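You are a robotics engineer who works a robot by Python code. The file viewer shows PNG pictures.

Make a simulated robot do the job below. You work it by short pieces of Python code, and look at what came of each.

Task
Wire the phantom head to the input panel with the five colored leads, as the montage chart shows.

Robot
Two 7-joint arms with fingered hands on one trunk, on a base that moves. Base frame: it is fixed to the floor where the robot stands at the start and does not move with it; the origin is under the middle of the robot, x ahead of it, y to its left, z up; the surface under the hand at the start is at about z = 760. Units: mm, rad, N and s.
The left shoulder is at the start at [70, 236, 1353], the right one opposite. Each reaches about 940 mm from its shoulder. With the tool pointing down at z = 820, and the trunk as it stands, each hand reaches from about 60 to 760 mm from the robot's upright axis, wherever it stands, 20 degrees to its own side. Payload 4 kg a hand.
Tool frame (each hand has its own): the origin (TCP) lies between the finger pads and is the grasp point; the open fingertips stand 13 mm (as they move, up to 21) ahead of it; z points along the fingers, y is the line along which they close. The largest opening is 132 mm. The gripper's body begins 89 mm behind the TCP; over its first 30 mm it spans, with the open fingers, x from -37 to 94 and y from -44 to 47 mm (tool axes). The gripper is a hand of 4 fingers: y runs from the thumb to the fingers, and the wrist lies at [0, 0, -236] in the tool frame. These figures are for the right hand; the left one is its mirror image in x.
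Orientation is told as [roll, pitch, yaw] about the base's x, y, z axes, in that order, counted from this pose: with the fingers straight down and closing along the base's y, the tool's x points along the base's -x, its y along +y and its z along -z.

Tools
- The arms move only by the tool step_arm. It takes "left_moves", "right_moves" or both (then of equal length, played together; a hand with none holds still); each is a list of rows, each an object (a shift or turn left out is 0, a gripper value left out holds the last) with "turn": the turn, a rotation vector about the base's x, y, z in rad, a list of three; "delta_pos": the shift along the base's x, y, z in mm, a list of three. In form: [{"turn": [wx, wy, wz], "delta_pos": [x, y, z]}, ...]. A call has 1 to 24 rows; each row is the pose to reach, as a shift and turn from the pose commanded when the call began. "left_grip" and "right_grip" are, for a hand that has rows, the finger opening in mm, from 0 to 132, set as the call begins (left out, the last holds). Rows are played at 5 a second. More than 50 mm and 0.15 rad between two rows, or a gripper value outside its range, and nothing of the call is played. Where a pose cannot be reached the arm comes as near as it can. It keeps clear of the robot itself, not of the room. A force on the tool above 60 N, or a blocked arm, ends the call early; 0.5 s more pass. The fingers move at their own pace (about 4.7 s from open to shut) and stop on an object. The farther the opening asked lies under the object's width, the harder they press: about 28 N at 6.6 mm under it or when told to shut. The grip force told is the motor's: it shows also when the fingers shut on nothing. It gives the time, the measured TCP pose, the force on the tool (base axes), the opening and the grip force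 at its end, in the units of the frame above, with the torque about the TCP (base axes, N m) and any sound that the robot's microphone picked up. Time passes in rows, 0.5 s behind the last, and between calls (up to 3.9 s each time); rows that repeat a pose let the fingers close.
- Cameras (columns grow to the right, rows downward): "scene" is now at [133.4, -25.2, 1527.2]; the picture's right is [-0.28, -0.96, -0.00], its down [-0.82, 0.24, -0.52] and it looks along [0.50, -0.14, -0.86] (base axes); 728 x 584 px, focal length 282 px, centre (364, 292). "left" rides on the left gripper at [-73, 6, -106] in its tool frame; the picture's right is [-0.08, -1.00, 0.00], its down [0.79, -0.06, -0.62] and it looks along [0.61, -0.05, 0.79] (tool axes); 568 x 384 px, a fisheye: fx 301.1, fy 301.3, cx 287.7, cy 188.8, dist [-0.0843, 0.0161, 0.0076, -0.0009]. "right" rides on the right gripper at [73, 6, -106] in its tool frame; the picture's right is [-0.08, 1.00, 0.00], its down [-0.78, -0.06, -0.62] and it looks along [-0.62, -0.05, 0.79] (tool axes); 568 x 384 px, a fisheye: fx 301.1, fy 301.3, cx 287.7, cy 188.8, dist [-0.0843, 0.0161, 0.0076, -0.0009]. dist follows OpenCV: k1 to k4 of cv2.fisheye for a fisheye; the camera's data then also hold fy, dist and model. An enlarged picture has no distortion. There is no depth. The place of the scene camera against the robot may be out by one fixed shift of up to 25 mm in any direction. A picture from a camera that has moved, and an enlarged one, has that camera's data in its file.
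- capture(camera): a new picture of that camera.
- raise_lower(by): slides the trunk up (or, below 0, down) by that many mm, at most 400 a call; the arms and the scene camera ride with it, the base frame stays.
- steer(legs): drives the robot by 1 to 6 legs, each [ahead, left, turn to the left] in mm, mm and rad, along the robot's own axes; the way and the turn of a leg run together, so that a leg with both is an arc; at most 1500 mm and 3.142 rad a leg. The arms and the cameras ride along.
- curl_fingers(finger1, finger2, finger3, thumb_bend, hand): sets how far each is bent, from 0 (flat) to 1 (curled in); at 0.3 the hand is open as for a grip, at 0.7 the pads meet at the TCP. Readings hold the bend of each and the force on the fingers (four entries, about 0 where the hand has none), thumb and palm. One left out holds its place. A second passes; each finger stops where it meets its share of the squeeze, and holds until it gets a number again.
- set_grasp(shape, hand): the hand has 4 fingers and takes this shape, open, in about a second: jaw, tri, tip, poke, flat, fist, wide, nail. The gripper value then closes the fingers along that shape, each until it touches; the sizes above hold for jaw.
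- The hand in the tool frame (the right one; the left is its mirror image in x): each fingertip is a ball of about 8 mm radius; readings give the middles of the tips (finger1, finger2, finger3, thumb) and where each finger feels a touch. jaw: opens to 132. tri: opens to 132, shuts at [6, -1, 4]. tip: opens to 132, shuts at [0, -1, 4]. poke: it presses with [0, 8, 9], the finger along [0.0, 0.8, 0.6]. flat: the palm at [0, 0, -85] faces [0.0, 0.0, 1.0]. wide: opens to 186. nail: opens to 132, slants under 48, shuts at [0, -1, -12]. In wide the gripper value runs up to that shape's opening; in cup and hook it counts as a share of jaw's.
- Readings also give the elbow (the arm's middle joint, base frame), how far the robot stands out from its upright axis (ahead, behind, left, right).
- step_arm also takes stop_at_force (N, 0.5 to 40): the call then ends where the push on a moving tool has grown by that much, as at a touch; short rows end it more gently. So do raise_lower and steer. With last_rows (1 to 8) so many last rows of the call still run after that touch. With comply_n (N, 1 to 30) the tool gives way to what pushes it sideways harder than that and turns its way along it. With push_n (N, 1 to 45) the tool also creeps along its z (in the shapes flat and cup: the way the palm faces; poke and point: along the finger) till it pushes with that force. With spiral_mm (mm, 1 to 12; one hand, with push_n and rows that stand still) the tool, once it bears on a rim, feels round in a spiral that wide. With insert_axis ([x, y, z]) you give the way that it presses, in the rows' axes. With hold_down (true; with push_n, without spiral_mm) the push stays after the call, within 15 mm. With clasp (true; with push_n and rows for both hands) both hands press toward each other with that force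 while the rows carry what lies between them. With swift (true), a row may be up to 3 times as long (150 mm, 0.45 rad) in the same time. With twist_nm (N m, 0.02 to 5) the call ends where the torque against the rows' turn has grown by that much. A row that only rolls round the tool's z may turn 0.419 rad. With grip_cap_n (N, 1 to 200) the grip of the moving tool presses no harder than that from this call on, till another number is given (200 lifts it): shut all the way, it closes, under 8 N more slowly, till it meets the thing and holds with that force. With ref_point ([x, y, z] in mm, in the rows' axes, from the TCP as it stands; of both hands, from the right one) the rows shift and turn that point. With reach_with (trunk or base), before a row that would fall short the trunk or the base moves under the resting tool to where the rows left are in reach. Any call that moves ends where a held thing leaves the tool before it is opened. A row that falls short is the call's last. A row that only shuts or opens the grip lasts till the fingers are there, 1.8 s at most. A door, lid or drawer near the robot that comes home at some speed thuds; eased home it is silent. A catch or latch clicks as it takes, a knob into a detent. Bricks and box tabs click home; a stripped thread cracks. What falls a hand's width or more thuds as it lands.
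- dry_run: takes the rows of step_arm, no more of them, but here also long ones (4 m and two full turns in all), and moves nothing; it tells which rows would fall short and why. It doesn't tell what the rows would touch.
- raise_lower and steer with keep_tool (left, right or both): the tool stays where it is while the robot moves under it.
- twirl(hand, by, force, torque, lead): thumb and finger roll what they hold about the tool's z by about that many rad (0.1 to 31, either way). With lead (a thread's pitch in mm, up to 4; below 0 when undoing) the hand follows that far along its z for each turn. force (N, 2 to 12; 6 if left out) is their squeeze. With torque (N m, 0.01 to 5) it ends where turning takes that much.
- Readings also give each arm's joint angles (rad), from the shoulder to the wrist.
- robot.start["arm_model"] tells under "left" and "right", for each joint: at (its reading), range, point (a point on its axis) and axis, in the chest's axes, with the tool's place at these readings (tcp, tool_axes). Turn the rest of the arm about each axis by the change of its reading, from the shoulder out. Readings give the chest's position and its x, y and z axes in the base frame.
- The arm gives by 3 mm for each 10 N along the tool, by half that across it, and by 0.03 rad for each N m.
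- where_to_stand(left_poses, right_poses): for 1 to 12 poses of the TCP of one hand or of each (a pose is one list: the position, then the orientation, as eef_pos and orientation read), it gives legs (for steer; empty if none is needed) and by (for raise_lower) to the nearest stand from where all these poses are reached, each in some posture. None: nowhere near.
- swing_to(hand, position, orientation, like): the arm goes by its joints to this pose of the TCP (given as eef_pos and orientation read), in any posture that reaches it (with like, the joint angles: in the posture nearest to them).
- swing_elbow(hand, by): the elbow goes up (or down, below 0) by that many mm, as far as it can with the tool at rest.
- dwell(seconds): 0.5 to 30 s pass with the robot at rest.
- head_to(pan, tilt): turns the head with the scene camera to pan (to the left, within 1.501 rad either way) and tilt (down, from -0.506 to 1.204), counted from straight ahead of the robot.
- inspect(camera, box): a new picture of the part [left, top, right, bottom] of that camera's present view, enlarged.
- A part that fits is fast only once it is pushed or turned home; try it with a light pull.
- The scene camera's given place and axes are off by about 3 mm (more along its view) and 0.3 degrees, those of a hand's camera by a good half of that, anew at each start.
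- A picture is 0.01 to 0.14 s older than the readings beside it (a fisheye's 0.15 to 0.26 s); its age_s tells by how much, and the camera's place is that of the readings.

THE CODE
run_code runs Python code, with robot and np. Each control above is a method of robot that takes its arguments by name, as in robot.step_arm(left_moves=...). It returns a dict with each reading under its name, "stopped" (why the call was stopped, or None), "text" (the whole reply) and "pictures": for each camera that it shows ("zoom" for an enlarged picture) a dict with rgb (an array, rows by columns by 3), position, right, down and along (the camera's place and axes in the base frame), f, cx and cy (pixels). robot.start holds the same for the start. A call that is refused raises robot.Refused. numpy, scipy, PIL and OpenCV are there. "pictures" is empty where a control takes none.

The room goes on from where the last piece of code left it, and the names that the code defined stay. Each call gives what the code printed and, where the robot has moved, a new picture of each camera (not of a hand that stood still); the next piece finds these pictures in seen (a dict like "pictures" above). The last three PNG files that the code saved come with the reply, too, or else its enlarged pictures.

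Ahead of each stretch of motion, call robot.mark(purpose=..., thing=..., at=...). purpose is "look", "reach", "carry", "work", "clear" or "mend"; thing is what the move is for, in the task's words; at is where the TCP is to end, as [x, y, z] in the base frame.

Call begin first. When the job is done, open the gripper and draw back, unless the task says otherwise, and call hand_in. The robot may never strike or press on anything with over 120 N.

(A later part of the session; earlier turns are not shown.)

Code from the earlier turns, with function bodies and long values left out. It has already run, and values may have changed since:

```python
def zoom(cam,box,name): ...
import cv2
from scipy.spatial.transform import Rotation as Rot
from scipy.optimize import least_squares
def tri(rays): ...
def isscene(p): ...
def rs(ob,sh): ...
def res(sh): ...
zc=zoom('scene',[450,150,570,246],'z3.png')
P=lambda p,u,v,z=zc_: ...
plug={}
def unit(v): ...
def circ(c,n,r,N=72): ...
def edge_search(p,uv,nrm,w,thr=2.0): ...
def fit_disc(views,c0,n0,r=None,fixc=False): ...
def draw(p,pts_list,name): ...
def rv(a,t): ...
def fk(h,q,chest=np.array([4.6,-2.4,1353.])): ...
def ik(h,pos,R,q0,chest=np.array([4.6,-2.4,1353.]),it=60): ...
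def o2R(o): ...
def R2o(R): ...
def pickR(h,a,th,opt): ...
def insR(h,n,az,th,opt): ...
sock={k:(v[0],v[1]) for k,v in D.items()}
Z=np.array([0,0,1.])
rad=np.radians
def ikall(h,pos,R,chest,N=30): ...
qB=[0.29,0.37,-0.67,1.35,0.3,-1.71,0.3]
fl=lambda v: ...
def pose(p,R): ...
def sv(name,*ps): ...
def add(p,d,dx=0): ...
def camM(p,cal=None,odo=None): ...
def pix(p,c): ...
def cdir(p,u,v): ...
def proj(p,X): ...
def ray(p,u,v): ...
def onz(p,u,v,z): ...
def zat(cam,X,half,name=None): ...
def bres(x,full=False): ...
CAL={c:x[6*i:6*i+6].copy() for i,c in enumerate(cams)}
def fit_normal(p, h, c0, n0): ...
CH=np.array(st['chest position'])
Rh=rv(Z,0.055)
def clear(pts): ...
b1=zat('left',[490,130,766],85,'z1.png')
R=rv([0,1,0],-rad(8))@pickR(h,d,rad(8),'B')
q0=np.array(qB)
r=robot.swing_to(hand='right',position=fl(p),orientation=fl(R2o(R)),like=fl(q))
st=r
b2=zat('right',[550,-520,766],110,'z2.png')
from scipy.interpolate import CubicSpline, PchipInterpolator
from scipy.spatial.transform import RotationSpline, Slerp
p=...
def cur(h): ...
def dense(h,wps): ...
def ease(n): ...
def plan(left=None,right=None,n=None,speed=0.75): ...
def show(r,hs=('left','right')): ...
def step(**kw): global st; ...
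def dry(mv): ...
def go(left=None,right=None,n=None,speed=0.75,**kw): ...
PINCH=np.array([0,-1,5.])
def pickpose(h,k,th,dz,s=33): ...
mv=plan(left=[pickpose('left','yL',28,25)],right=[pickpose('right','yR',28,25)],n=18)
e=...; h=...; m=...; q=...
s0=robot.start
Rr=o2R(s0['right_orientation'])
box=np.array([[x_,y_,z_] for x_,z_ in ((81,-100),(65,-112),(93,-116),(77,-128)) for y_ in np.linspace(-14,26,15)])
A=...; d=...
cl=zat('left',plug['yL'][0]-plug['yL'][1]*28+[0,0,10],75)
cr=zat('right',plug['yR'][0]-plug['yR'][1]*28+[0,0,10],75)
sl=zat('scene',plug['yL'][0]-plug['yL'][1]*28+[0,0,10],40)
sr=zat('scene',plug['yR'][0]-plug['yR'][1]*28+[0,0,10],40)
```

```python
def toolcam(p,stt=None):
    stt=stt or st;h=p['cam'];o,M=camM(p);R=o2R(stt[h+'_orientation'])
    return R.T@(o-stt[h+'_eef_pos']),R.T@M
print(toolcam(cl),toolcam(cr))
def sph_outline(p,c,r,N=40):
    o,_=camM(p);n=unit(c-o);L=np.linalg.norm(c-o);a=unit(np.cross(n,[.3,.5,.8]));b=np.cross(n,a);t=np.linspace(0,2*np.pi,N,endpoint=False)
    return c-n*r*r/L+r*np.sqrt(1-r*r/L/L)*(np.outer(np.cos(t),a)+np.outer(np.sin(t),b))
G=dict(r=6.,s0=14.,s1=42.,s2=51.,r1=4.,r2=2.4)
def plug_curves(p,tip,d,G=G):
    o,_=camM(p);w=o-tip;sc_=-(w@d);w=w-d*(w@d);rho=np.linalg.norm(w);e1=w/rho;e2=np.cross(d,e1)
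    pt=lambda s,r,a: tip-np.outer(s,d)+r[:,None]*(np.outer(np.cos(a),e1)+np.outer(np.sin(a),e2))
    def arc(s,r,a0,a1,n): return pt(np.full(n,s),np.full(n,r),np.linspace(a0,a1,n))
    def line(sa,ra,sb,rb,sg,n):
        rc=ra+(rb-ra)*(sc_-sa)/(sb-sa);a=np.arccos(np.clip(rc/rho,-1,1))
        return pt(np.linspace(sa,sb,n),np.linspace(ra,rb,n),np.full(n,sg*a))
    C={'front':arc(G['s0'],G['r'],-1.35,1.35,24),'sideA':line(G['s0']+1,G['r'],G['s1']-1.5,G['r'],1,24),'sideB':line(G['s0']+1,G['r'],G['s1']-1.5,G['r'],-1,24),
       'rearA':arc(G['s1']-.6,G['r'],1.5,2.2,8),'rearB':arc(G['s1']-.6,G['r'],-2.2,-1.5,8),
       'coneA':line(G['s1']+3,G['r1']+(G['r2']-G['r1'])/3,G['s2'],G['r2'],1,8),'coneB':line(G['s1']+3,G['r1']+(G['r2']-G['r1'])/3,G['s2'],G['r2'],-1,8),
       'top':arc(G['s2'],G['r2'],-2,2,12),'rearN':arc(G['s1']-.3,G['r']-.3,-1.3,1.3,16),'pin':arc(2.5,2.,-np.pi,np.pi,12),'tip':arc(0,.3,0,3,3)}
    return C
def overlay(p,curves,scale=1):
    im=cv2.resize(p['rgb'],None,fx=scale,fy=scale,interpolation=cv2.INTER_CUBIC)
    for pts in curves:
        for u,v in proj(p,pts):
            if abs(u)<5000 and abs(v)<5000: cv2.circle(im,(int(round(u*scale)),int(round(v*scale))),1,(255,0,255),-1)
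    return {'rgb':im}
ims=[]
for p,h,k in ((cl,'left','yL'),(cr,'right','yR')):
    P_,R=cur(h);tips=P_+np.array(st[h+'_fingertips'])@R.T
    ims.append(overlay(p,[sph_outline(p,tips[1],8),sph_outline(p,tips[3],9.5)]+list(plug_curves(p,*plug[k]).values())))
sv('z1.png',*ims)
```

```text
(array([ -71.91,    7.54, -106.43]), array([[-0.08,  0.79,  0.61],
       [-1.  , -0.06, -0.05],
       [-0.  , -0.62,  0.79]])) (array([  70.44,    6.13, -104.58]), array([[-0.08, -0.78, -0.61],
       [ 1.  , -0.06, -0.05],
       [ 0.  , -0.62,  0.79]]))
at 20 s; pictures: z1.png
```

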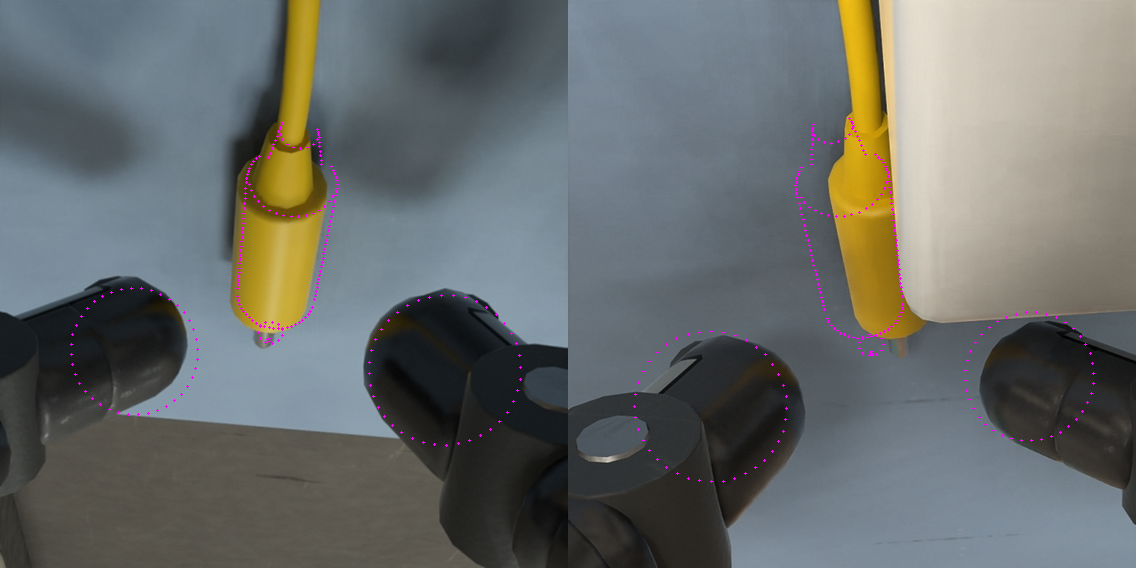

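```python
CAL['left'][:2]+=[1.1,.85];CAL['right'][:2]+=[-1.85,-1.0]
plug['yR']=(plug['yR'][0]+[1.2,0,0],plug['yR'][1])
robot.mark(purpose='reach',thing='yellow lead, both plugs',at=fl(pickpose('left','yL',28,0)[0]))
# the right hand is deflected by the touch: plan from its commanded pose
pr,Rr=pickpose('right','yR',28,20);st=dict(st);st['right_eef_pos']=fl(pr);st['right_orientation']=fl(R2o(Rr))
go(left=[pickpose('left','yL',29,5)],right=[pickpose('right','yR',2,20,s=29)],n=7)
cl=zat('left',plug['yL'][0]-plug['yL'][1]*28+[0,0,5],70);cr=zat('right',plug['yR'][0]-plug['yR'][1]*28+[0,0,10],75);sv('z1.png',cl,cr)
ims=[]
for p,h,k in ((cl,'left','yL'),(cr,'right','yR')):
    P_,R=cur(h);tips=P_+np.array(st[h+'_fingertips'])@R.T
    ims.append(overlay(p,[sph_outline(p,tips[1],7.8),sph_outline(p,tips[3],9.5)]+list(plug_curves(p,*plug[k]).values())))
sv('z1.png',*ims)
```

```text
t 22.3 stopped: None {"left joints allow a turn about the tool's z of": [5.411, -4.014], "right joints allow a turn about the tool's z of": [5.934, -5.236]}
  left [578.1, 146.1, 778.8] [0.007, 0.501, -1.453] F [0.0, 0.7, 0.2] T [0.03, -0.01, 0.0] w 22.4 g 0.1 [0.0, 0.1, 0.0, 0.0, 0.0, 0.0] 
    tips [[-22.8, 102.6, -12.6], [0.8, 18.6, 4.9], [22.8, 103.7, -12.9], [-0.1, -20.8, 3.6]] q [0.236, 0.325, -0.7, 1.312, 0.367, -1.634, 0.349]
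  right [653.1, -485.8, 793.1] [0.002, -0.03, -1.462] F [-0.5, -0.1, -0.4] T [-0.04, 0.01, 0.02] w 22.4 g 0.0 [0.0, 0.0, 0.0, 0.1, 0.0, 0.0] 
    tips [[22.9, 102.4, -10.7], [0.5, 19.1, 5.2], [-23.2, 101.1, -11.2], [0.0, -21.2, 3.7]] q [0.26, 0.077, 0.162, 1.23, -0.045, -1.484, -0.243]
at 22 s; pictures: scene, right, left, z1.png
```

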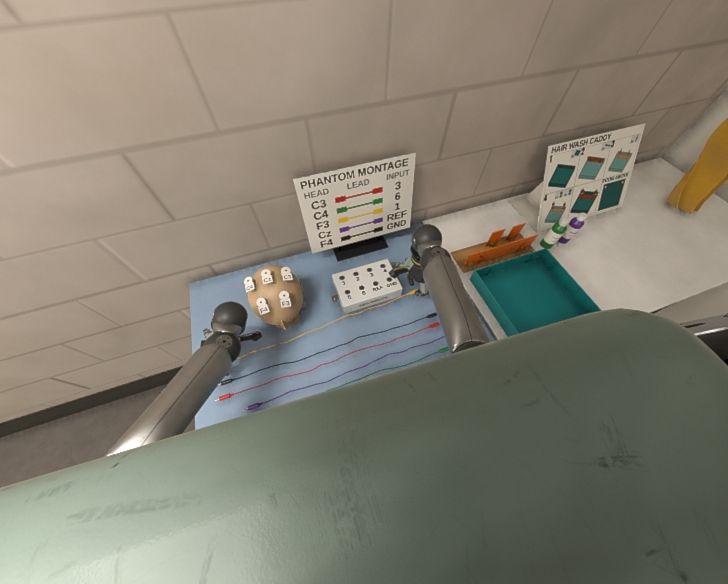

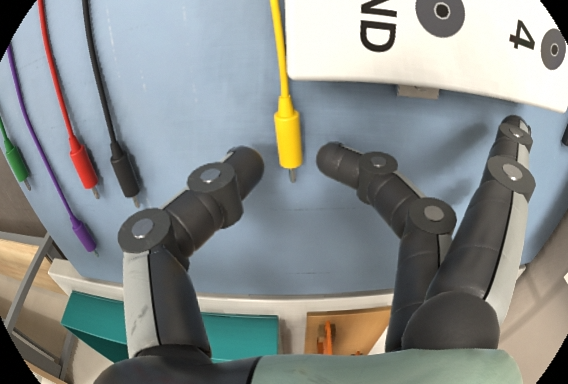

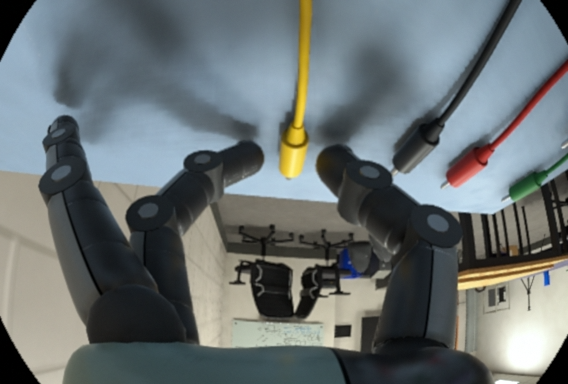

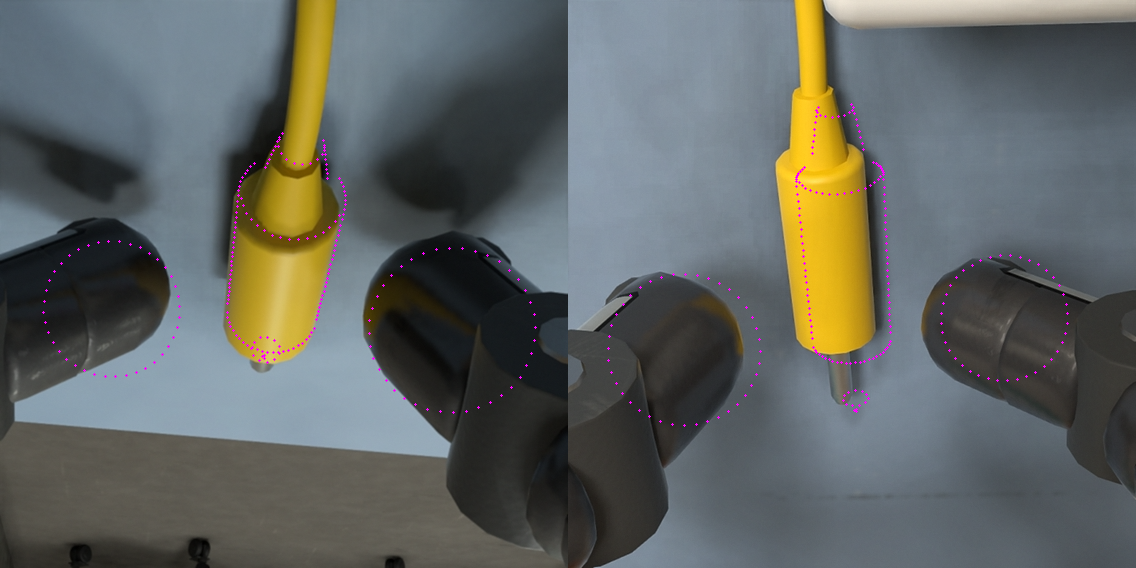

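```python
def rawtool(p,stt,h):
    M=np.stack([p['right'],p['down'],p['along']],1);R=o2R(stt[h+'_orientation'])
    return R.T@(p['position']-np.array(stt[h+'_eef_pos'])),R.T@M
TC={}
for h in ('left','right'):
    L_=[rawtool(robot.start['pictures'][h],robot.start,h),rawtool(seen[h],st,h)]
    Mm=Rot.from_matrix([l[1] for l in L_]).mean()
    print(h,[l[0] for l in L_],[(Rot.from_matrix(l[1])*Mm.inv()).as_rotvec()*1000 for l in L_])
    TC[h]=(np.array([73. if h=='right' else -73.,6,-106]),Mm.as_matrix())
CAL['left'][:2]-=[1.1,.85];CAL['right'][:2]-=[-1.85,-1.0]
def tp(p):
    o,M=TC[p['cam']];q=dict(p);q.update(position=o,right=M[:,0],down=M[:,1],along=M[:,2]);return q
ims=[]
for p,h in ((cl,'left'),(cr,'right')):
    tips=np.array(st[h+'_fingertips']);q=tp(p)
    ims.append(overlay(q,[sph_outline(q,tips[1]*[0,1,1],7.8),sph_outline(q,tips[3]*[0,1,1],9.5)]))
sv('z1.png',*ims)
```

```text
left [array([ -73.69,    4.8 , -106.17]), array([ -75.11,    8.87, -104.  ])] [array([-1.24, -0.3 ,  1.84]), array([ 1.24,  0.3 , -1.84])]
right [array([  72.01,    4.06, -106.54]), array([  73.17,    3.83, -107.34])] [array([ 2.34, -1.2 ,  0.01]), array([-2.34,  1.2 , -0.01])]
at 22 s; pictures: z1.png
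```

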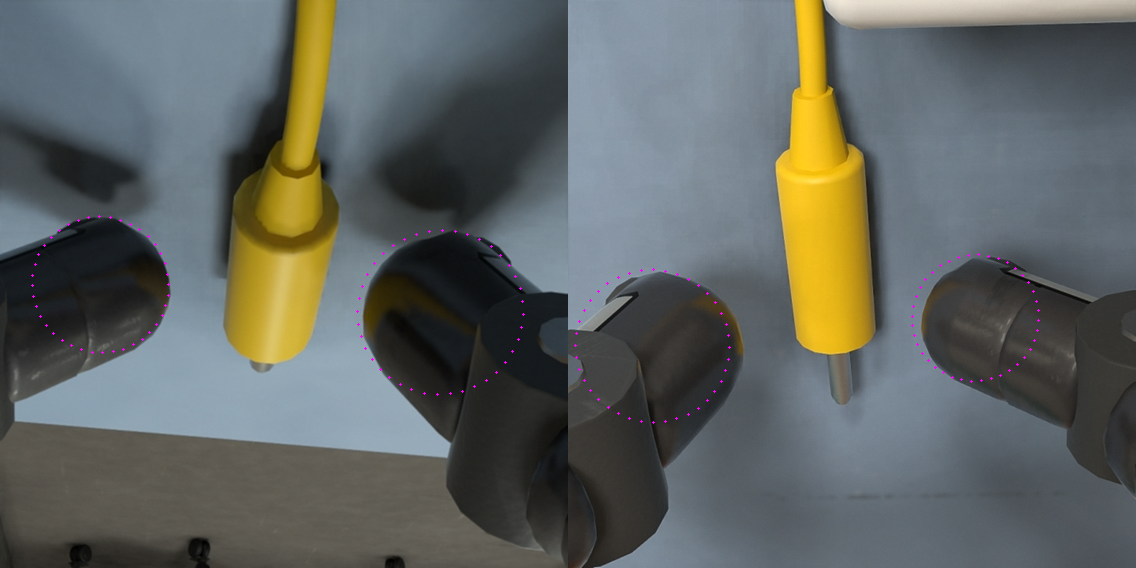

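```python
r=robot.capture(camera='left');print(r['text'])
CAL['left'][:2]+=[-.2,-.1];CAL['right'][:2]+=[-1.3,-.4]
def sphdir(x): return np.array([np.cos(x[1])*np.cos(x[0]),np.sin(x[1]),np.cos(x[1])*np.sin(x[0])])
USE=('front','sideA','sideB','rearA','rearB','coneA','coneB','top','rearN')
def curve_pts(q,x,use,G):
    C=plug_curves(q,x[:3]+sphdir(x[3:5])*28,sphdir(x[3:5]),G);uv=[];nr=[]
    for k in use:
        a=proj(q,C[k]);t=np.gradient(a,axis=0);n=np.stack([t[:,1],-t[:,0]],1);uv.append(a);nr.append(n/np.linalg.norm(n,axis=1)[:,None])
    return np.vstack(uv),np.vstack(nr)
def fit_plug(q,c0,d0,use=USE,ws=(14,10,7,5,4,3,3),freeG=()):
    x=np.r_[c0,np.arctan2(d0[2],d0[0]),np.arcsin(d0[1]),[G[k] for k in freeG]];xi=x.copy()
    gg=lambda x:{**G,**dict(zip(freeG,x[5:]))}
    for w in ws:
        uv,nr=curve_pts(q,x,use,gg(x));e,ok=edge_search(q,uv,nr,w,1.0)
        f=lambda x:np.r_[((curve_pts(q,x,use,gg(x))[0]-e)*nr).sum(1)[ok],(x[:3]-xi[:3])*.1,(x[3:5]-xi[3:5])*2]
        s_=least_squares(f,x,loss='cauchy',f_scale=max(.7,w/4));x=s_.x
    return x[:3],sphdir(x[3:5]),np.mean(np.abs(s_.fun)<1),gg(x)
ims=[]
for p,h,k,uv in ((cl,'left','yL',(279,268)),(cr,'right','yR',(259,258))):
    q=tp(p);P_,R=cur(h);A,d=plug[k];c=R.T@(A-d*28-P_);o,rd=ray(q,*uv);c=o+rd*((c-o)@rd)
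    c1,d1,ok,g=fit_plug(q,c,R.T@d,freeG=('r1','r2','s2'));print(h,c,c1,R.T@d,d1,ok,g,'world',P_+R@c1,R@d1)
    ims.append(overlay(q,plug_curves(q,c1+d1*28,d1,g).values()))
sv('z1.png',*ims)
```

```text
taken
left [ 0.97 -2.14 12.95] [ 1.21 -1.81 12.78] [ 0.88 -0.    0.48] [ 0.87 -0.01  0.48] 0.9172932330827067 {'r': 6.0, 's0': 14.0, 's1': 42.0, 's2': np.float64(51.641326628967356), 'r1': np.float64(4.182419946772686), 'r2': np.float64(2.5772688812364)} world [575.54 153.06 768.16] [-0.12  0.99 -0.  ]
right [-2.4  -0.75 28.27] [-0.26 -0.52 26.8 ] [-1.   -0.    0.03] [-1.    0.01  0.06] 0.8721804511278195 {'r': 6.0, 's0': 14.0, 's1': 42.0, 's2': np.float64(51.61970959652285), 'r1': np.float64(4.036565903124518), 'r2': np.float64(2.4754190335249366)} world [ 652.76 -486.91  766.32] [ 0.12 -0.99 -0.03]
at 22 s; pictures: z1.png
```

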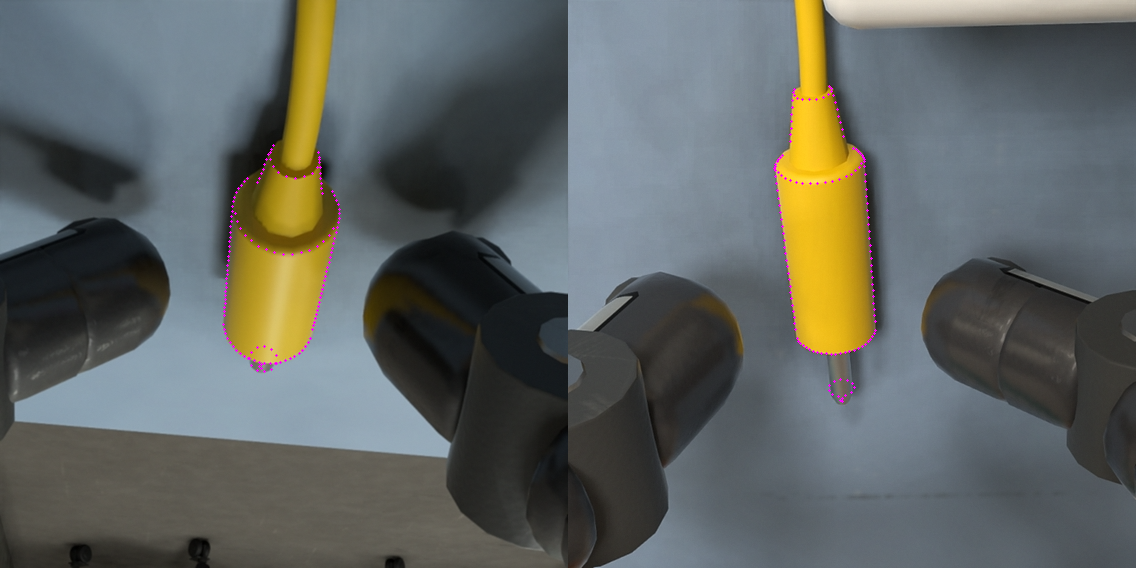

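```python
G.update(s2=51.6,r1=4.1,r2=2.5)
def rows(dv,n,turn=(0,0,0)): return [{'delta_pos':fl(np.array(dv)*(i+1)/n),'turn':fl(np.array(turn)*(i+1)/n)} for i in range(n)]
robot.mark(purpose='reach',thing='yellow lead, left plug',at=fl(pickpose('left','yL',29,0)[0]))
step(left_moves=rows([-1,0,-9],6),stop_at_force=3)
step(left_moves=rows([0,0,0],2),left_grip=0,grip_cap_n=20)
def tzoom(h,X=(0,-1,5),half=48):
    b=dict(seen0[h]);b['cam']=h;u,v=proj(tp(b),np.array(X,float))[0]
    p=robot.inspect(camera=h,box=[int(u-half),int(v-half),int(u+half),int(v+half)])['pictures']['zoom'];p['cam']=h;return p
seen0=robot.start['pictures']
p=tzoom('left');q=tp(p)
c1,d1,ok,g=fit_plug(q,np.array([3.2,-1,9.2]),unit([.875,0,.48]),ws=(25,18,14,10,7,5,4,3));print(c1,d1,ok)
sv('z1.png',p,overlay(q,plug_curves(q,c1+d1*28,d1).values()))
```

```text
t 23.2 stopped: stopped in row 2 (left hand): the force on the tool changed by as much as was asked; the commanded pose now lies on the row's line, as far along as the tool got {"left joints allow a turn about the tool's z of": [5.411, -4.014], 'stopped in row 2 (left hand)': "the force on the tool changed by as much as was asked; the commanded pose now lies on the row's line, as far along as the tool got"}
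  left [578.0, 145.6, 775.6] [0.007, 0.501, -1.453] F [-0.2, 0.3, -0.3] T [-0.03, -0.01, 0.0] w 22.4 g 0.1 [0.1, 0.0, 0.0, 0.0, 0.2, 0.1] 
    tips [[-22.8, 102.6, -12.6], [0.8, 18.6, 4.9], [22.8, 103.7, -12.9], [-0.2, -20.9, 2.9]] q [0.236, 0.325, -0.698, 1.309, 0.367, -1.632, 0.349]
t 24.9 stopped: None {'left_mean force': [-0.09, -0.01, 0.6], 'left_touch': [None, [-0.4, 5.1, 8.3], None, [-2.2, -6.1, 6.8]], 'right_mean force': [-0.01, 0.05, -0.09], "left joints allow a turn about the tool's z of": [5.411, -4.014]}
  left [577.8, 145.5, 776.0] [0.007, 0.501, -1.453] F [-0.7, 0.0, 1.4] T [0.01, 0.02, -0.01] w 4.2 g 5.9 [0.0, 4.3, 0.0, 0.0, 4.5, 0.1] 
    tips [[-23.2, 96.0, -8.0], [-0.2, 10.4, 4.9], [23.5, 96.4, -7.0], [-0.3, -12.9, 4.1]] q [0.236, 0.325, -0.698, 1.311, 0.367, -1.632, 0.349]
[ 0.75 -0.87 11.36] [ 0.87 -0.01  0.49] 0.6666666666666666
at 25 s; pictures: scene, left, z1.png
```

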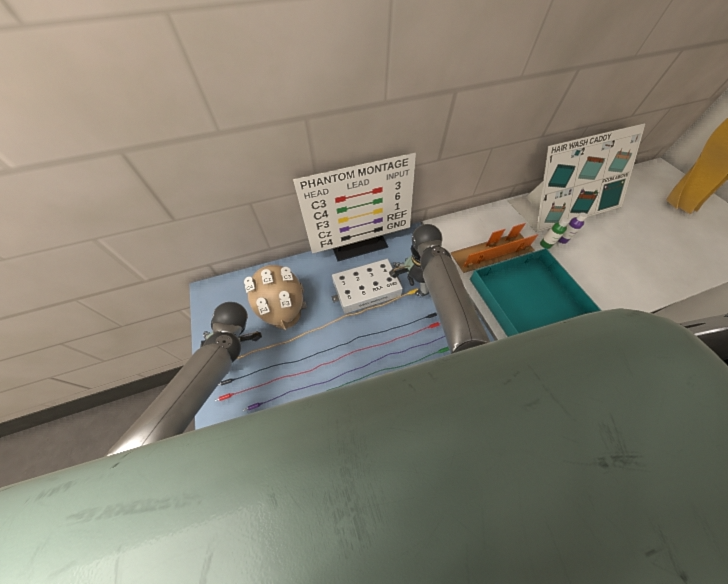

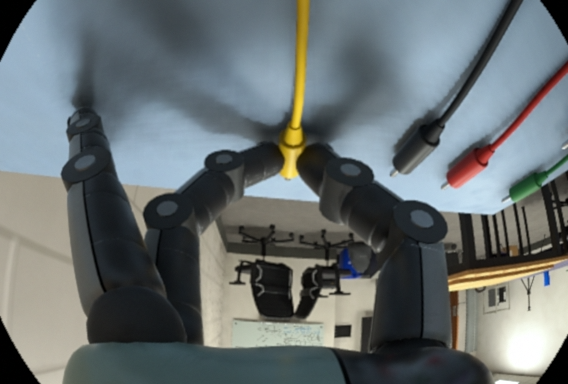

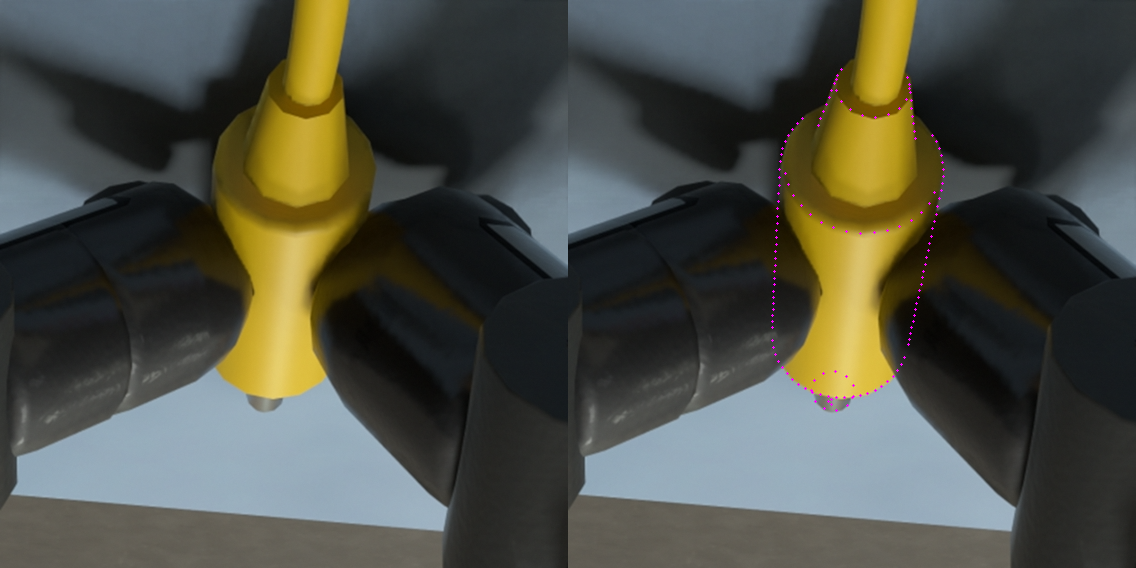

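```python
robot.mark(purpose='reach',thing='yellow lead, right plug',at=fl(pickpose('right','yR',2,0,29)[0]))
step(right_moves=[{'delta_pos':[0,0,-z]} for z in (4,9,13,15,16.5,18,19,20,21,22,23,24)],stop_at_force=5)
show(st,['left'])
p=tzoom('right');q=tp(p)
c1,d1,ok,g=fit_plug(q,np.array([-.3,-.5,8]),unit([-1,0,.04]),ws=(25,18,14,10,7,5,4,3));print(c1,d1,ok)
sv('z1.png',p,overlay(q,plug_curves(q,c1+d1*28,d1).values()))
sr=zat('scene',plug['yR'][0]-plug['yR'][1]*28+[0,0,10],25,'z2.png')
```

```text
t 27.2 stopped: stopped in row 9 (right hand): the force on the tool changed by as much as was asked; the commanded pose now lies on the row's line, as far along as the tool got {'left_touch': [None, [-0.8, 4.8, 8.3], None, [-2.2, -5.4, 6.9]], 'right_touch': [None, None, None, [6.6, -22.6, 15.0]], "right joints allow a turn about the tool's z of": [5.76, -5.236], 'stopped in row 9 (right hand)': "the force on the tool changed by as much as was asked; the commanded pose now lies on the row's line, as far along as the tool got"}
  right [651.5, -486.1, 774.4] [0.0, -0.031, -1.462] F [-0.1, 0.3, -0.2] T [0.03, 0.02, 0.0] w 22.0 g 0.2 [0.1, 0.1, 0.0, 0.0, 0.4, 0.1] 
    tips [[22.9, 102.4, -10.7], [0.5, 19.1, 5.2], [-23.2, 101.1, -11.2], [-0.2, -20.6, 3.2]] q [0.271, 0.08, 0.157, 1.164, -0.042, -1.433, -0.241]
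t 27.2 stopped: stopped in row 9 (right hand): the force on the tool changed by as much as was asked; the commanded pose now lies on the row's line, as far along as the tool got {'left_touch': [None, [-0.8, 4.8, 8.3], None, [-2.2, -5.4, 6.9]], 'right_touch': [None, None, None, [6.6, -22.6, 15.0]], "right joints allow a turn about the tool's z of": [5.76, -5.236], 'stopped in row 9 (right hand)': "the force on the tool changed by as much as was asked; the commanded pose now lies on the row's line, as far along as the tool got"}
  left [577.8, 145.5, 776.1] [0.007, 0.501, -1.453] F [-0.4, -1.3, 0.7] T [0.02, 0.0, -0.02] w 4.4 g 5.0 [0.1, 4.4, 0.0, 0.1, 4.6, 0.1] 
    tips [[-22.7, 93.0, -4.2], [-0.2, 10.4, 4.9], [23.6, 95.6, -6.1], [-0.3, -12.9, 4.1]] q [0.236, 0.325, -0.698, 1.311, 0.367, -1.632, 0.349]
[-0.49  0.97  8.35] [-1.    0.01  0.07] 0.8650793650793651
at 27 s; pictures: scene, right, z1.png, z2.png
```

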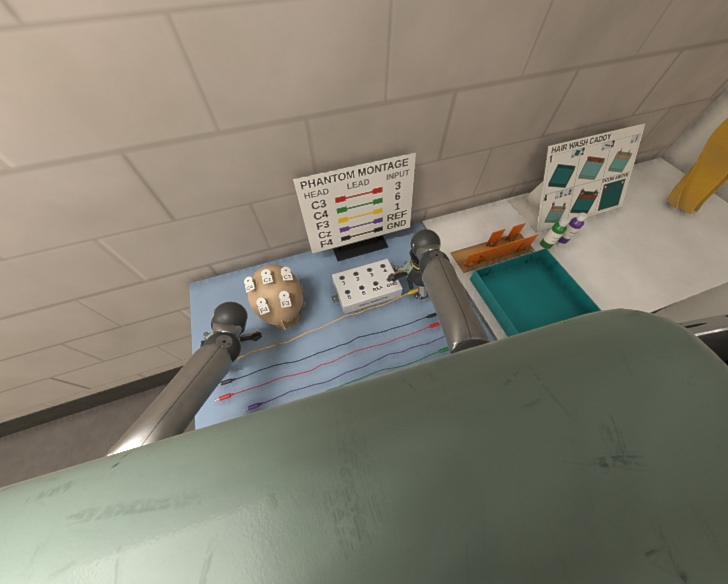

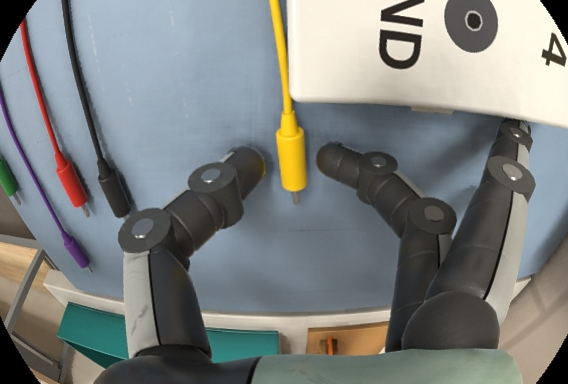

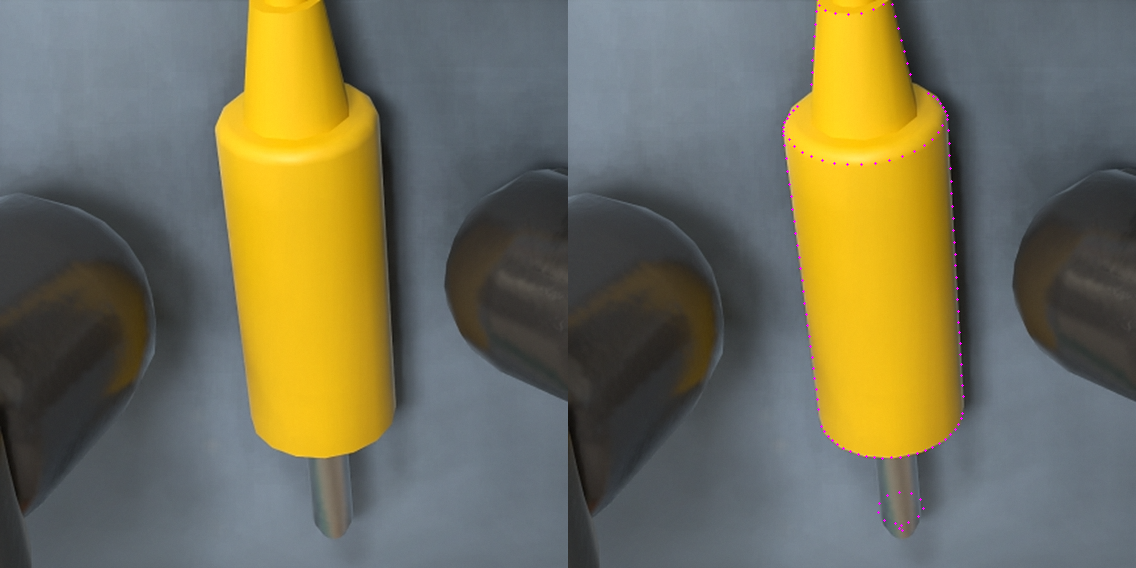

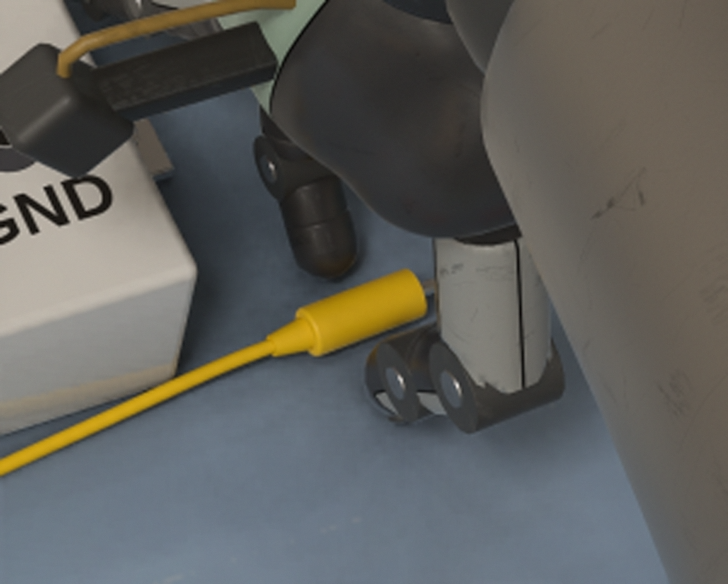

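```python
step(right_moves=rows([1,0,0],2),right_grip=0,grip_cap_n=20,push_n=6)
print(st['text'][:600])
show(st,['left'])
p=tzoom('right');q=tp(p)
c1,d1,ok,g=fit_plug(q,np.array([-.3,-1,8]),unit([-1,0,.04]),ws=(25,18,14,10,7,5,4,3));print(c1,d1,ok)
sv('z1.png',p,overlay(q,plug_curves(q,c1+d1*28,d1).values()))
```

```text
t 29.1 stopped: None {'left_touch': [None, [-1.2, 5.3, 8.4], None, [-1.5, -5.1, 6.8]], 'right_touch': [None, [0.5, 4.7, 6.6], None, [0.9, -6.8, 7.1]], "right joints allow a turn about the tool's z of": [5.76, -5.236]}
  right [652.2, -486.9, 774.1] [0.002, -0.031, -1.465] F [-1.4, 0.5, 5.7] T [0.05, 0.07, 0.03] w 7.2 g 6.7 [0.0, 7.8, 0.0, 0.0, 11.3, 0.1] 
    tips [[22.6, 89.3, -2.2], [-0.1, 10.1, 5.0], [-22.6, 89.7, -2.6], [0.9, -13.4, 2.6]] q [0.278, 0.082, 0.157, 1.152, -0.044, -1.428, -0.241]
time_s: 29.1
left_eef_pos: [577.6, 145.6, 776.1]
left_orientation: [0.007, 0.501, -1.451]
left_force: [0.3, -0.4, 2.4]
left_ft_torque: [-0.01, -0.03, 0.03]
left_width: 4.4
left_grasp_force: 4.9
left_shape: tip
left_bend: [0.09, 0.69, 0.07, 0.69]
left_finger forces: [0.0, 4.5, 0.1, 0.0, 4.5, 0.0]
left_fingertips: [[-22.7, 93.0, -4.2], [-0.2, 10.4, 4.9], [23.6, 95.6, -6.1], [-0.3, -12.9, 4.1]]
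left_touch: [-, [-1.2, 5.3, 8.4], -, [-1.5, -5.1, 6.8]]
left_joint angles: [0.236, 0.325, -0.698, 1.309, 0.367, -1.63, 0.349]
left_elbow: [279.8, 175.0, 1089.4]
right_eef_pos: [652.2, -486.9, 774.1]
right_
t 29.1 stopped: None {'left_touch': [None, [-1.2, 5.3, 8.4], None, [-1.5, -5.1, 6.8]], 'right_touch': [None, [0.5, 4.7, 6.6], None, [0.9, -6.8, 7.1]], "right joints allow a turn about the tool's z of": [5.76, -5.236]}
  left [577.6, 145.6, 776.1] [0.007, 0.501, -1.451] F [0.3, -0.4, 2.4] T [-0.01, -0.03, 0.03] w 4.4 g 4.9 [0.0, 4.5, 0.1, 0.0, 4.5, 0.0] 
    tips [[-22.7, 93.0, -4.2], [-0.2, 10.4, 4.9], [23.6, 95.6, -6.1], [-0.3, -12.9, 4.1]] q [0.236, 0.325, -0.698, 1.309, 0.367, -1.63, 0.349]
[ 0.27 -0.76  8.39] [-1.    0.    0.07] 0.6792452830188679
at 29 s; pictures: scene, right, z1.png
```

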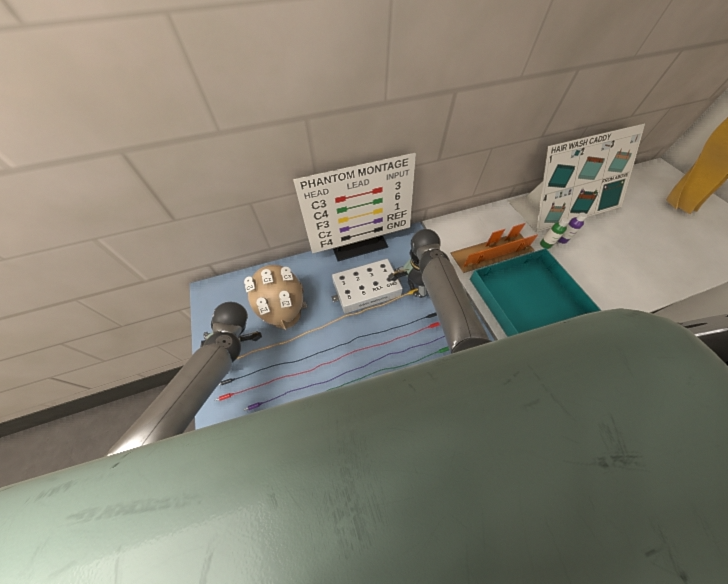

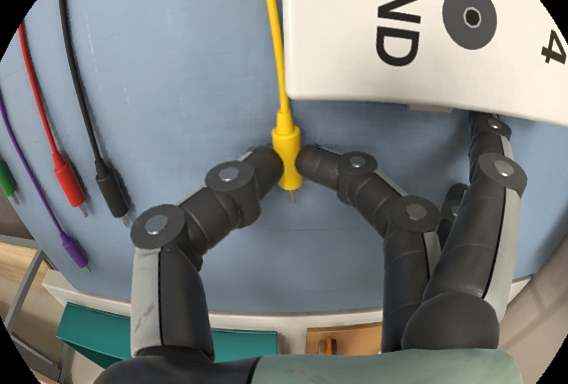

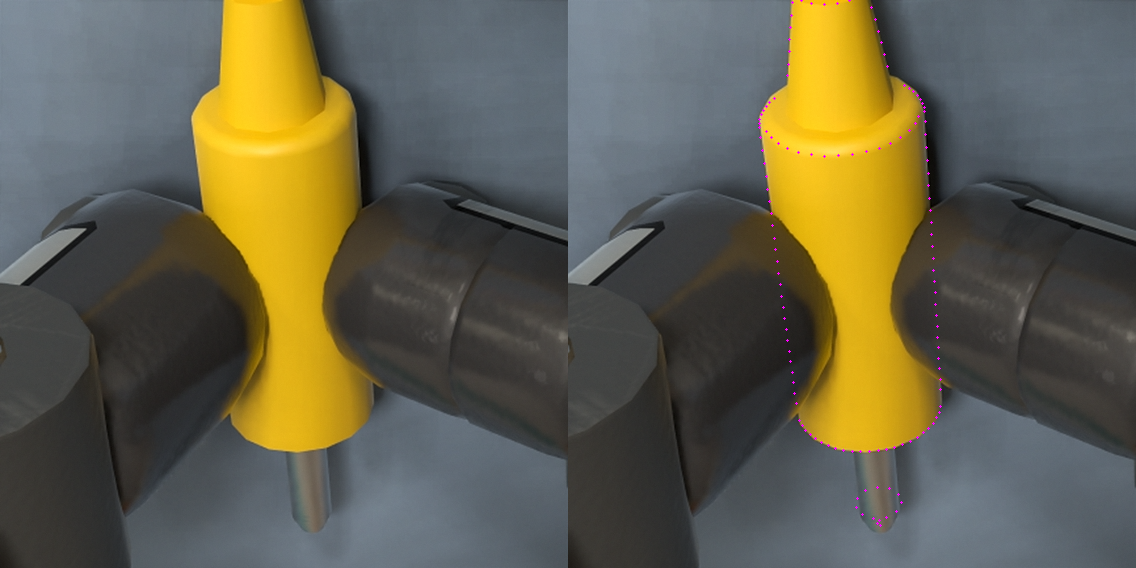

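```python
Pl,Rl=cur('left');Pr,Rr=cur('right')
robot.mark(purpose='carry',thing='yellow lead',at=fl(Pr+[-22,-38,0]))
yl=Rl[:,1]
go(left=[(Pl+[0,-3,14],Rl),(Pl+[-12,-50,60],rv(yl,-rad(25))@Rl)],right=[(Pr+[-1,-2,4],Rr),(Pr+[-20,-35,4],Rr),(Pr+[-22,-38,2.5],Rr)],n=10)
def look(h,c0,d0,name='z1.png',ws=(25,18,14,10,7,5,4,3),use=None,half=48):
    p=tzoom(h,half=half);q=tp(p)
    c1,d1,ok,g=fit_plug(q,np.array(c0,float),unit(d0),ws=ws,use=use or USE);print(h,'plug c',c1,'d',np.round(d1,3).tolist(),'ok',round(ok,2))
    return p,overlay(q,plug_curves(q,c1+d1*28,d1).values()),c1,d1
a=look('left',[.75,-.9,11.4],[.87,0,.49]);b=look('right',[0,-.8,8.4],[-1,0,.06]);sv('z1.png',a[1],b[1])
```

```text
t 31.7 stopped: None {'left_touch': [None, [-1.1, 4.0, 8.5], None, [-1.5, -6.2, 7.0]], 'right_touch': [None, [0.4, 4.7, 7.7], None, [-0.3, -6.0, 7.1]], "left joints allow a turn about the tool's z of": [4.189, -3.84], "right joints allow a turn about the tool's z of": [5.934, -5.236]}
  left [566.3, 96.5, 835.6] [0.004, 0.072, -1.453] F [0.8, 0.3, 0.7] T [-0.02, 0.01, 0.0] w 4.1 g 5.9 [0.0, 3.7, 0.0, 0.1, 3.9, 0.0] 
    tips [[-22.7, 93.0, -4.2], [-0.2, 10.4, 4.9], [23.6, 95.6, -6.1], [-0.3, -12.9, 4.1]] q [0.0, 0.11, -0.178, 1.684, 0.332, -1.686, -0.031]
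  right [630.4, -522.1, 775.3] [0.005, -0.032, -1.464] F [1.3, 1.2, 3.3] T [0.03, -0.03, 0.04] w 5.1 g 5.0 [0.1, 5.7, 0.0, 0.0, 4.7, 0.1] 
    tips [[22.8, 94.9, -4.2], [-0.1, 10.1, 5.0], [-24.0, 93.2, -3.9], [0.9, -13.4, 2.6]] q [0.225, 0.098, 0.248, 1.216, -0.087, -1.442, -0.288]
left plug c [ 1.31 -1.04 12.68] d [0.889, -0.021, 0.457] ok 0.74
right plug c [ 0.41 -0.36  9.39] d [-0.998, -0.001, 0.059] ok 0.7
at 32 s; pictures: scene, right, left, z1.png
```

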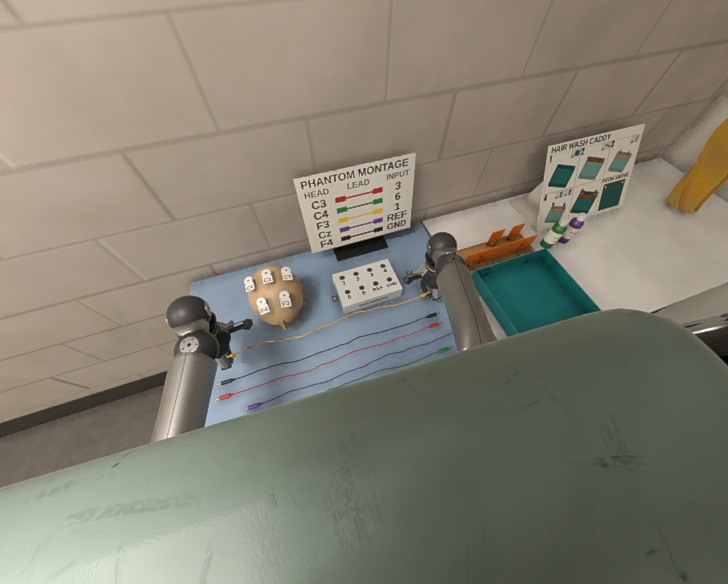

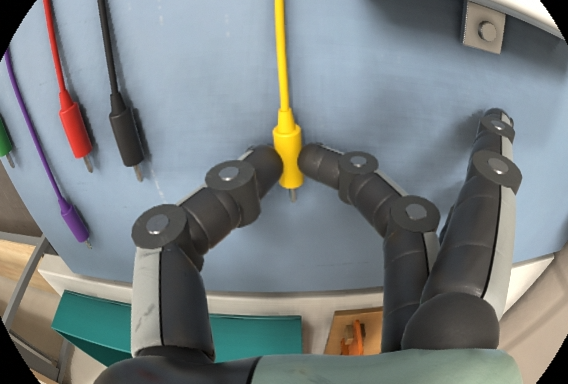

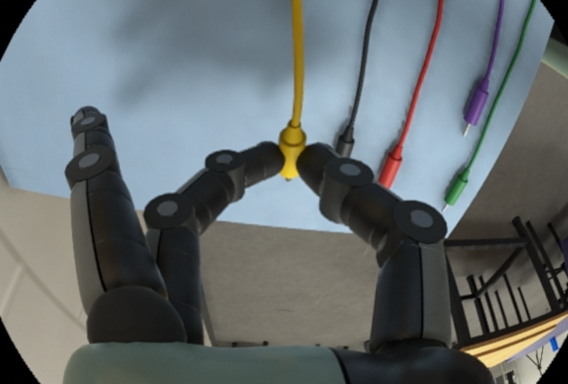

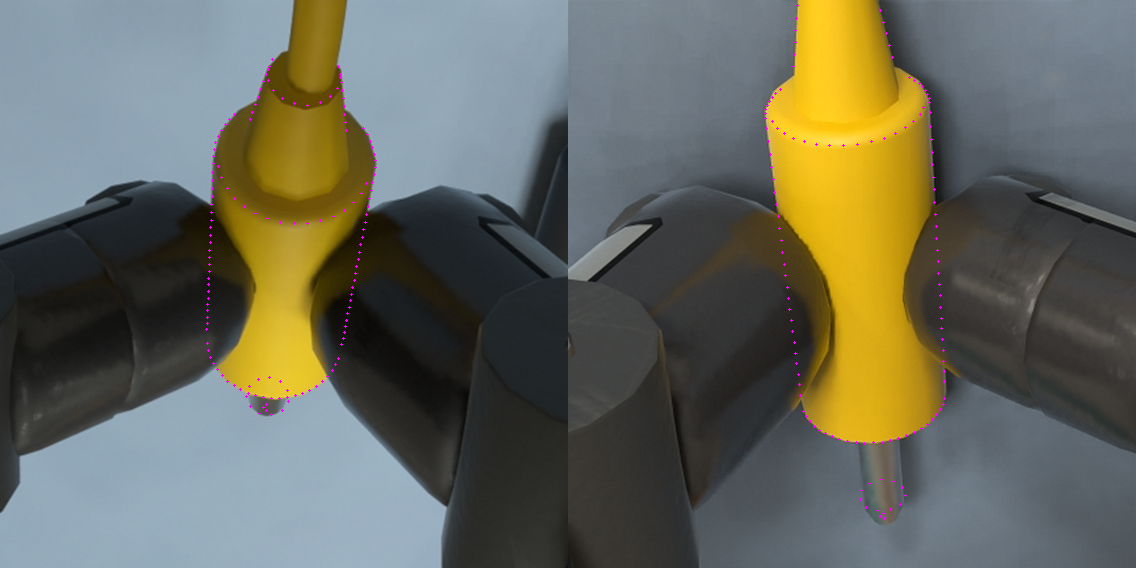

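```python
held={'left':(a[2],a[3])}
def inspose(h,k,az,gap,cd=None):
    c,d=cd or held[h];p,n=sock[k];th=np.arcsin(d[2]);R=insR(h,n,rad(az),th,'B')
    v=np.cross(R@d,-n);R=Rot.from_rotvec(v).as_matrix()@R
    return p+n*gap-R@(c+d*28.5),R
def handpts(h):
    sx=1 if h=='right' else -1;L=[]
    for x_ in (-23,23):
        for t in np.linspace(0,1,7): L.append([x_,35+58*t,-85+81*t,9])
    for y_,z_,r_ in ((10,5,8),(27,-7,10),(45,-33,11),(40,-60,10),(-13,4,10),(-29,-9,12),(-50,-35,13),(-45,-60,12)): L.append([0,y_,z_,r_])
    for x_ in (-22,0,22):
        for y_ in (-27,0,27): L+= [[x_,y_,-103,18],[x_,y_,-125,18]]
    L+=[[sx*79,6,-114,15],[sx*55,6,-118,8],[0,0,-165,36],[0,0,-236,45]]
    return np.array(L,float)
placed=[]
def clearance(h,P_,R):
    H=handpts(h);X=P_+H[:,:3]@R.T;r_=H[:,3];out={}
    e=(X-[712,-58,868])/[95,75,78];k=np.linalg.norm(e,axis=1);out['head']=((k-1)*k/np.linalg.norm(e/[95,75,78],axis=1)-r_).min()
    Y=(X-[709,-339,759])@Rh;qd=np.abs(Y)-[64,100,50.6];out['panel']=(np.linalg.norm(np.maximum(qd,0),axis=1)+np.minimum(qd.max(1),0)-r_).min()
    out['table']=(X[:,2]-r_).min()-759.3;out['chart']=850-(X[:,0]+r_).max()
    ps=[]
    for k in ('F3','F4','C3','Cz','C4'):
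        p,n=sock[k];f=unit(np.array([-1,0,0])+n*n[0]);ps+=[p-n*10,p+f*21-n*10]
    out['posts']=(np.linalg.norm(X[:,None]-np.array(ps),axis=2).min(1)-r_-14).min()
    if placed:
        ps=np.array([sock[k][0]+sock[k][1]*t for k in placed for t in (6,15,24,33)]);out['plugs']=(np.linalg.norm(X[:,None]-ps,axis=2).min(1)-r_-6).min()
    return out
def pathclear(mv):
    for h in ('left','right'):
        if h+'_moves' in mv:
            P_,R=cur(h);cs=[clearance(h,P_+m['delta_pos'],Rot.from_rotvec(m['turn']).as_matrix()@R) for m in mv[h+'_moves']]
            print(h,len(cs),{k:(int(min(c[k] for c in cs)),int(np.argmin([c[k] for c in cs]))) for k in cs[0]})
Pr,Rr=cur('right');cw=Pr+Rr@b[2];dw=Rr@b[3];dw[2]=0;dw=unit(dw);plug['yR']=(cw+dw*28,dw)
Pl,Rl=cur('left');Pg,Rg=inspose('left','F3',-35,7)
mid=lambda A,B,t: Slerp([0,1],Rot.from_matrix([A,B]))(t).as_matrix()
wl=[([560,20,965],mid(Rl,Rg,.6)),inspose('left','F3',-35,35),(Pg,Rg)]
wr=[pickpose('right','yR',30,9,s=34)]
mv=plan(left=wl,n=16);mv['right_moves']=rows([0,0,0],4)+plan(right=wr,n=12)['right_moves']
pathclear(mv)
if dry(mv):
    robot.mark(purpose='carry',thing='yellow lead, plug for F3',at=fl(inspose('left','F3',-35,-14)[0]))
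    step(**mv,right_grip=21)
    a=look('left',*held['left'],half=60);sv('z1.png',a[0],a[1]);sF=zat('scene',sock['F3'][0],30,'z2.png')
```

```text
left 17 {'head': (51, 16), 'panel': (198, 16), 'table': (67, 0), 'chart': (174, 16), 'posts': (27, 16)}
right 16 {'head': (247, 15), 'panel': (11, 15), 'table': (1, 0), 'chart': (115, 0), 'posts': (245, 15)}
Traceback (most recent call last):
  File "code34", line 41, in <module>
    if dry(mv):
       ~~~^^^^
  File "code24", line 38, in dry
    t=robot.dry_run(**mv)['text'];print('DRY',t);return 'fall short' not in t
      ~~~~~~~~~~~~~^^^^^^
Refused: give rows for one hand, or as many for the one as for the other
at 32 s; pictures: none, as the robot has not moved
```

```python
mv['right_moves']=rows([0,0,0],4)+plan(right=wr,n=13)['right_moves']
if dry(mv):
    robot.mark(purpose='carry',thing='yellow lead, plug for F3',at=fl(inspose('left','F3',-35,-14)[0]))
    step(**mv,right_grip=21)
    a=look('left',*held['left'],half=60);sv('z1.png',a[0],a[1]);sF=zat('scene',sock['F3'][0],30,'z2.png')
```

```text
DRY left hand would fall short: row 7, 8, 9, 10, 11, 12, 13, 14, 15, 16, 17 (row 7: the arm would meet the robot's body; short by 19.0 mm and 0.105 rad; another posture of the arm reaches the last pose; with reach_with the robot looks for a place from which the rows are in reach)
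left fingertips at the last pose, as now bent (base frame): [[666.0, -35.0, 1038.0], [631.0, -90.0, 982.0], [667.0, -10.0, 999.0], [619.0, -106.0, 973.0]]
right fingertips at the last pose, as now bent (base frame): [[722.0, -483.0, 772.0], [640.0, -517.0, 775.0], [725.0, -523.0, 794.0], [617.0, -518.0, 777.0]]
at 32 s; pictures: scene
```

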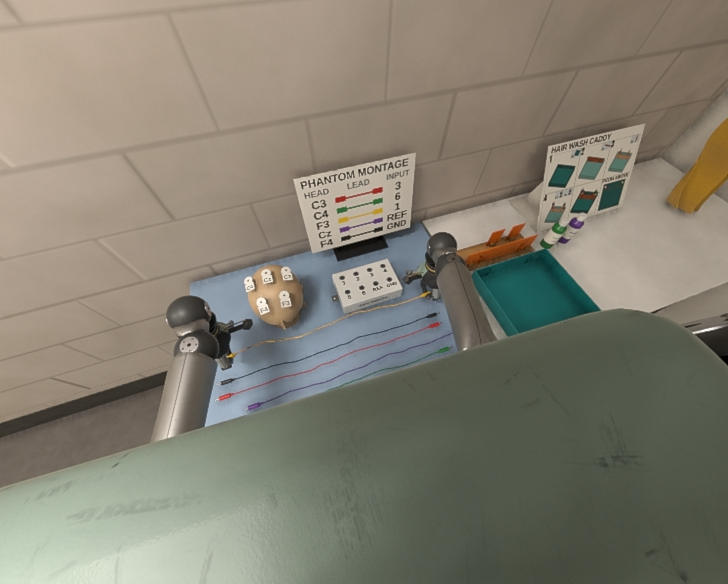

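```python
CH=np.array(st['chest position'])
def jmid(h,Pg,Rg,ts,qg0=None):
    q0=np.array(st[h+'_joint angles']);qg,e,m,pts=ik(h,Pg,Rg,qg0 if qg0 is not None else [-.1,.5,-.6,1.9,0,-.3,0],CH)
    print(h,'goal q',qg,round(e,1),round(m,2),pts[3])
    return [fk(h,q0*(1-t)+qg*t,CH)[:2] for t in ts]
def dryq(mv):
    t=robot.dry_run(**mv)['text'];t=' | '.join(l for l in t.split('\n') if 'fingertips' not in l);print('DRY',t[:260]);return 'fall short' not in t
for az in (-35,-50,-65):
    Pg,Rg=inspose('left','F3',az,7);J=jmid('left',Pg,Rg,(.35,.7));print([j[0] for j in J],[j[1][:,2] for j in J])
    wl=[([565,65,915],J[0][1]),([590,-15,990],J[1][1]),inspose('left','F3',az,30),(Pg,Rg)]
    mv=plan(left=wl,n=17);pathclear(mv);dryq(mv)
```

```text
left goal q [-0.26  0.38 -0.51  1.92  0.06 -0.19  1.34] 0.0 0.59 [ 118.81  204.59 1089.63]
[array([636.59,  81.21, 855.16]), array([661.65,  -1.86, 910.92])] [array([ 0.49,  0.1 , -0.87]), array([ 0.81, -0.15, -0.57])]
left 19 {'head': (51, 18), 'panel': (198, 18), 'table': (65, 0), 'chart': (174, 18), 'posts': (27, 18)}
DRY every row is in reach
left goal q [-0.17  0.48 -0.43  1.93 -0.27 -0.24  1.44] 0.0 0.58 [ 150.73  238.69 1099.67]
[array([651.66,  95.45, 868.34]), array([678.57,   7.81, 925.66])] [array([ 0.5 ,  0.1 , -0.86]), array([ 0.78, -0.22, -0.59])]
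left 19 {'head': (51, 18), 'panel': (204, 18), 'table': (65, 0), 'chart': (154, 18), 'posts': (26, 18)}
DRY every row is in reach
left goal q [-0.01  0.58 -0.43  1.89 -0.55 -0.23  1.56] 0.0 0.63 [ 201.06  269.34 1116.18]
[array([676.96,  99.42, 885.95]), array([702.79,   3.05, 945.65])] [array([ 0.53,  0.1 , -0.84]), array([ 0.75, -0.29, -0.59])]
left 19 {'head': (51, 18), 'panel': (208, 18), 'table': (64, 0), 'chart': (138, 18), 'posts': (26, 18)}
DRY every row is in reach
at 32 s; pictures: scene
```

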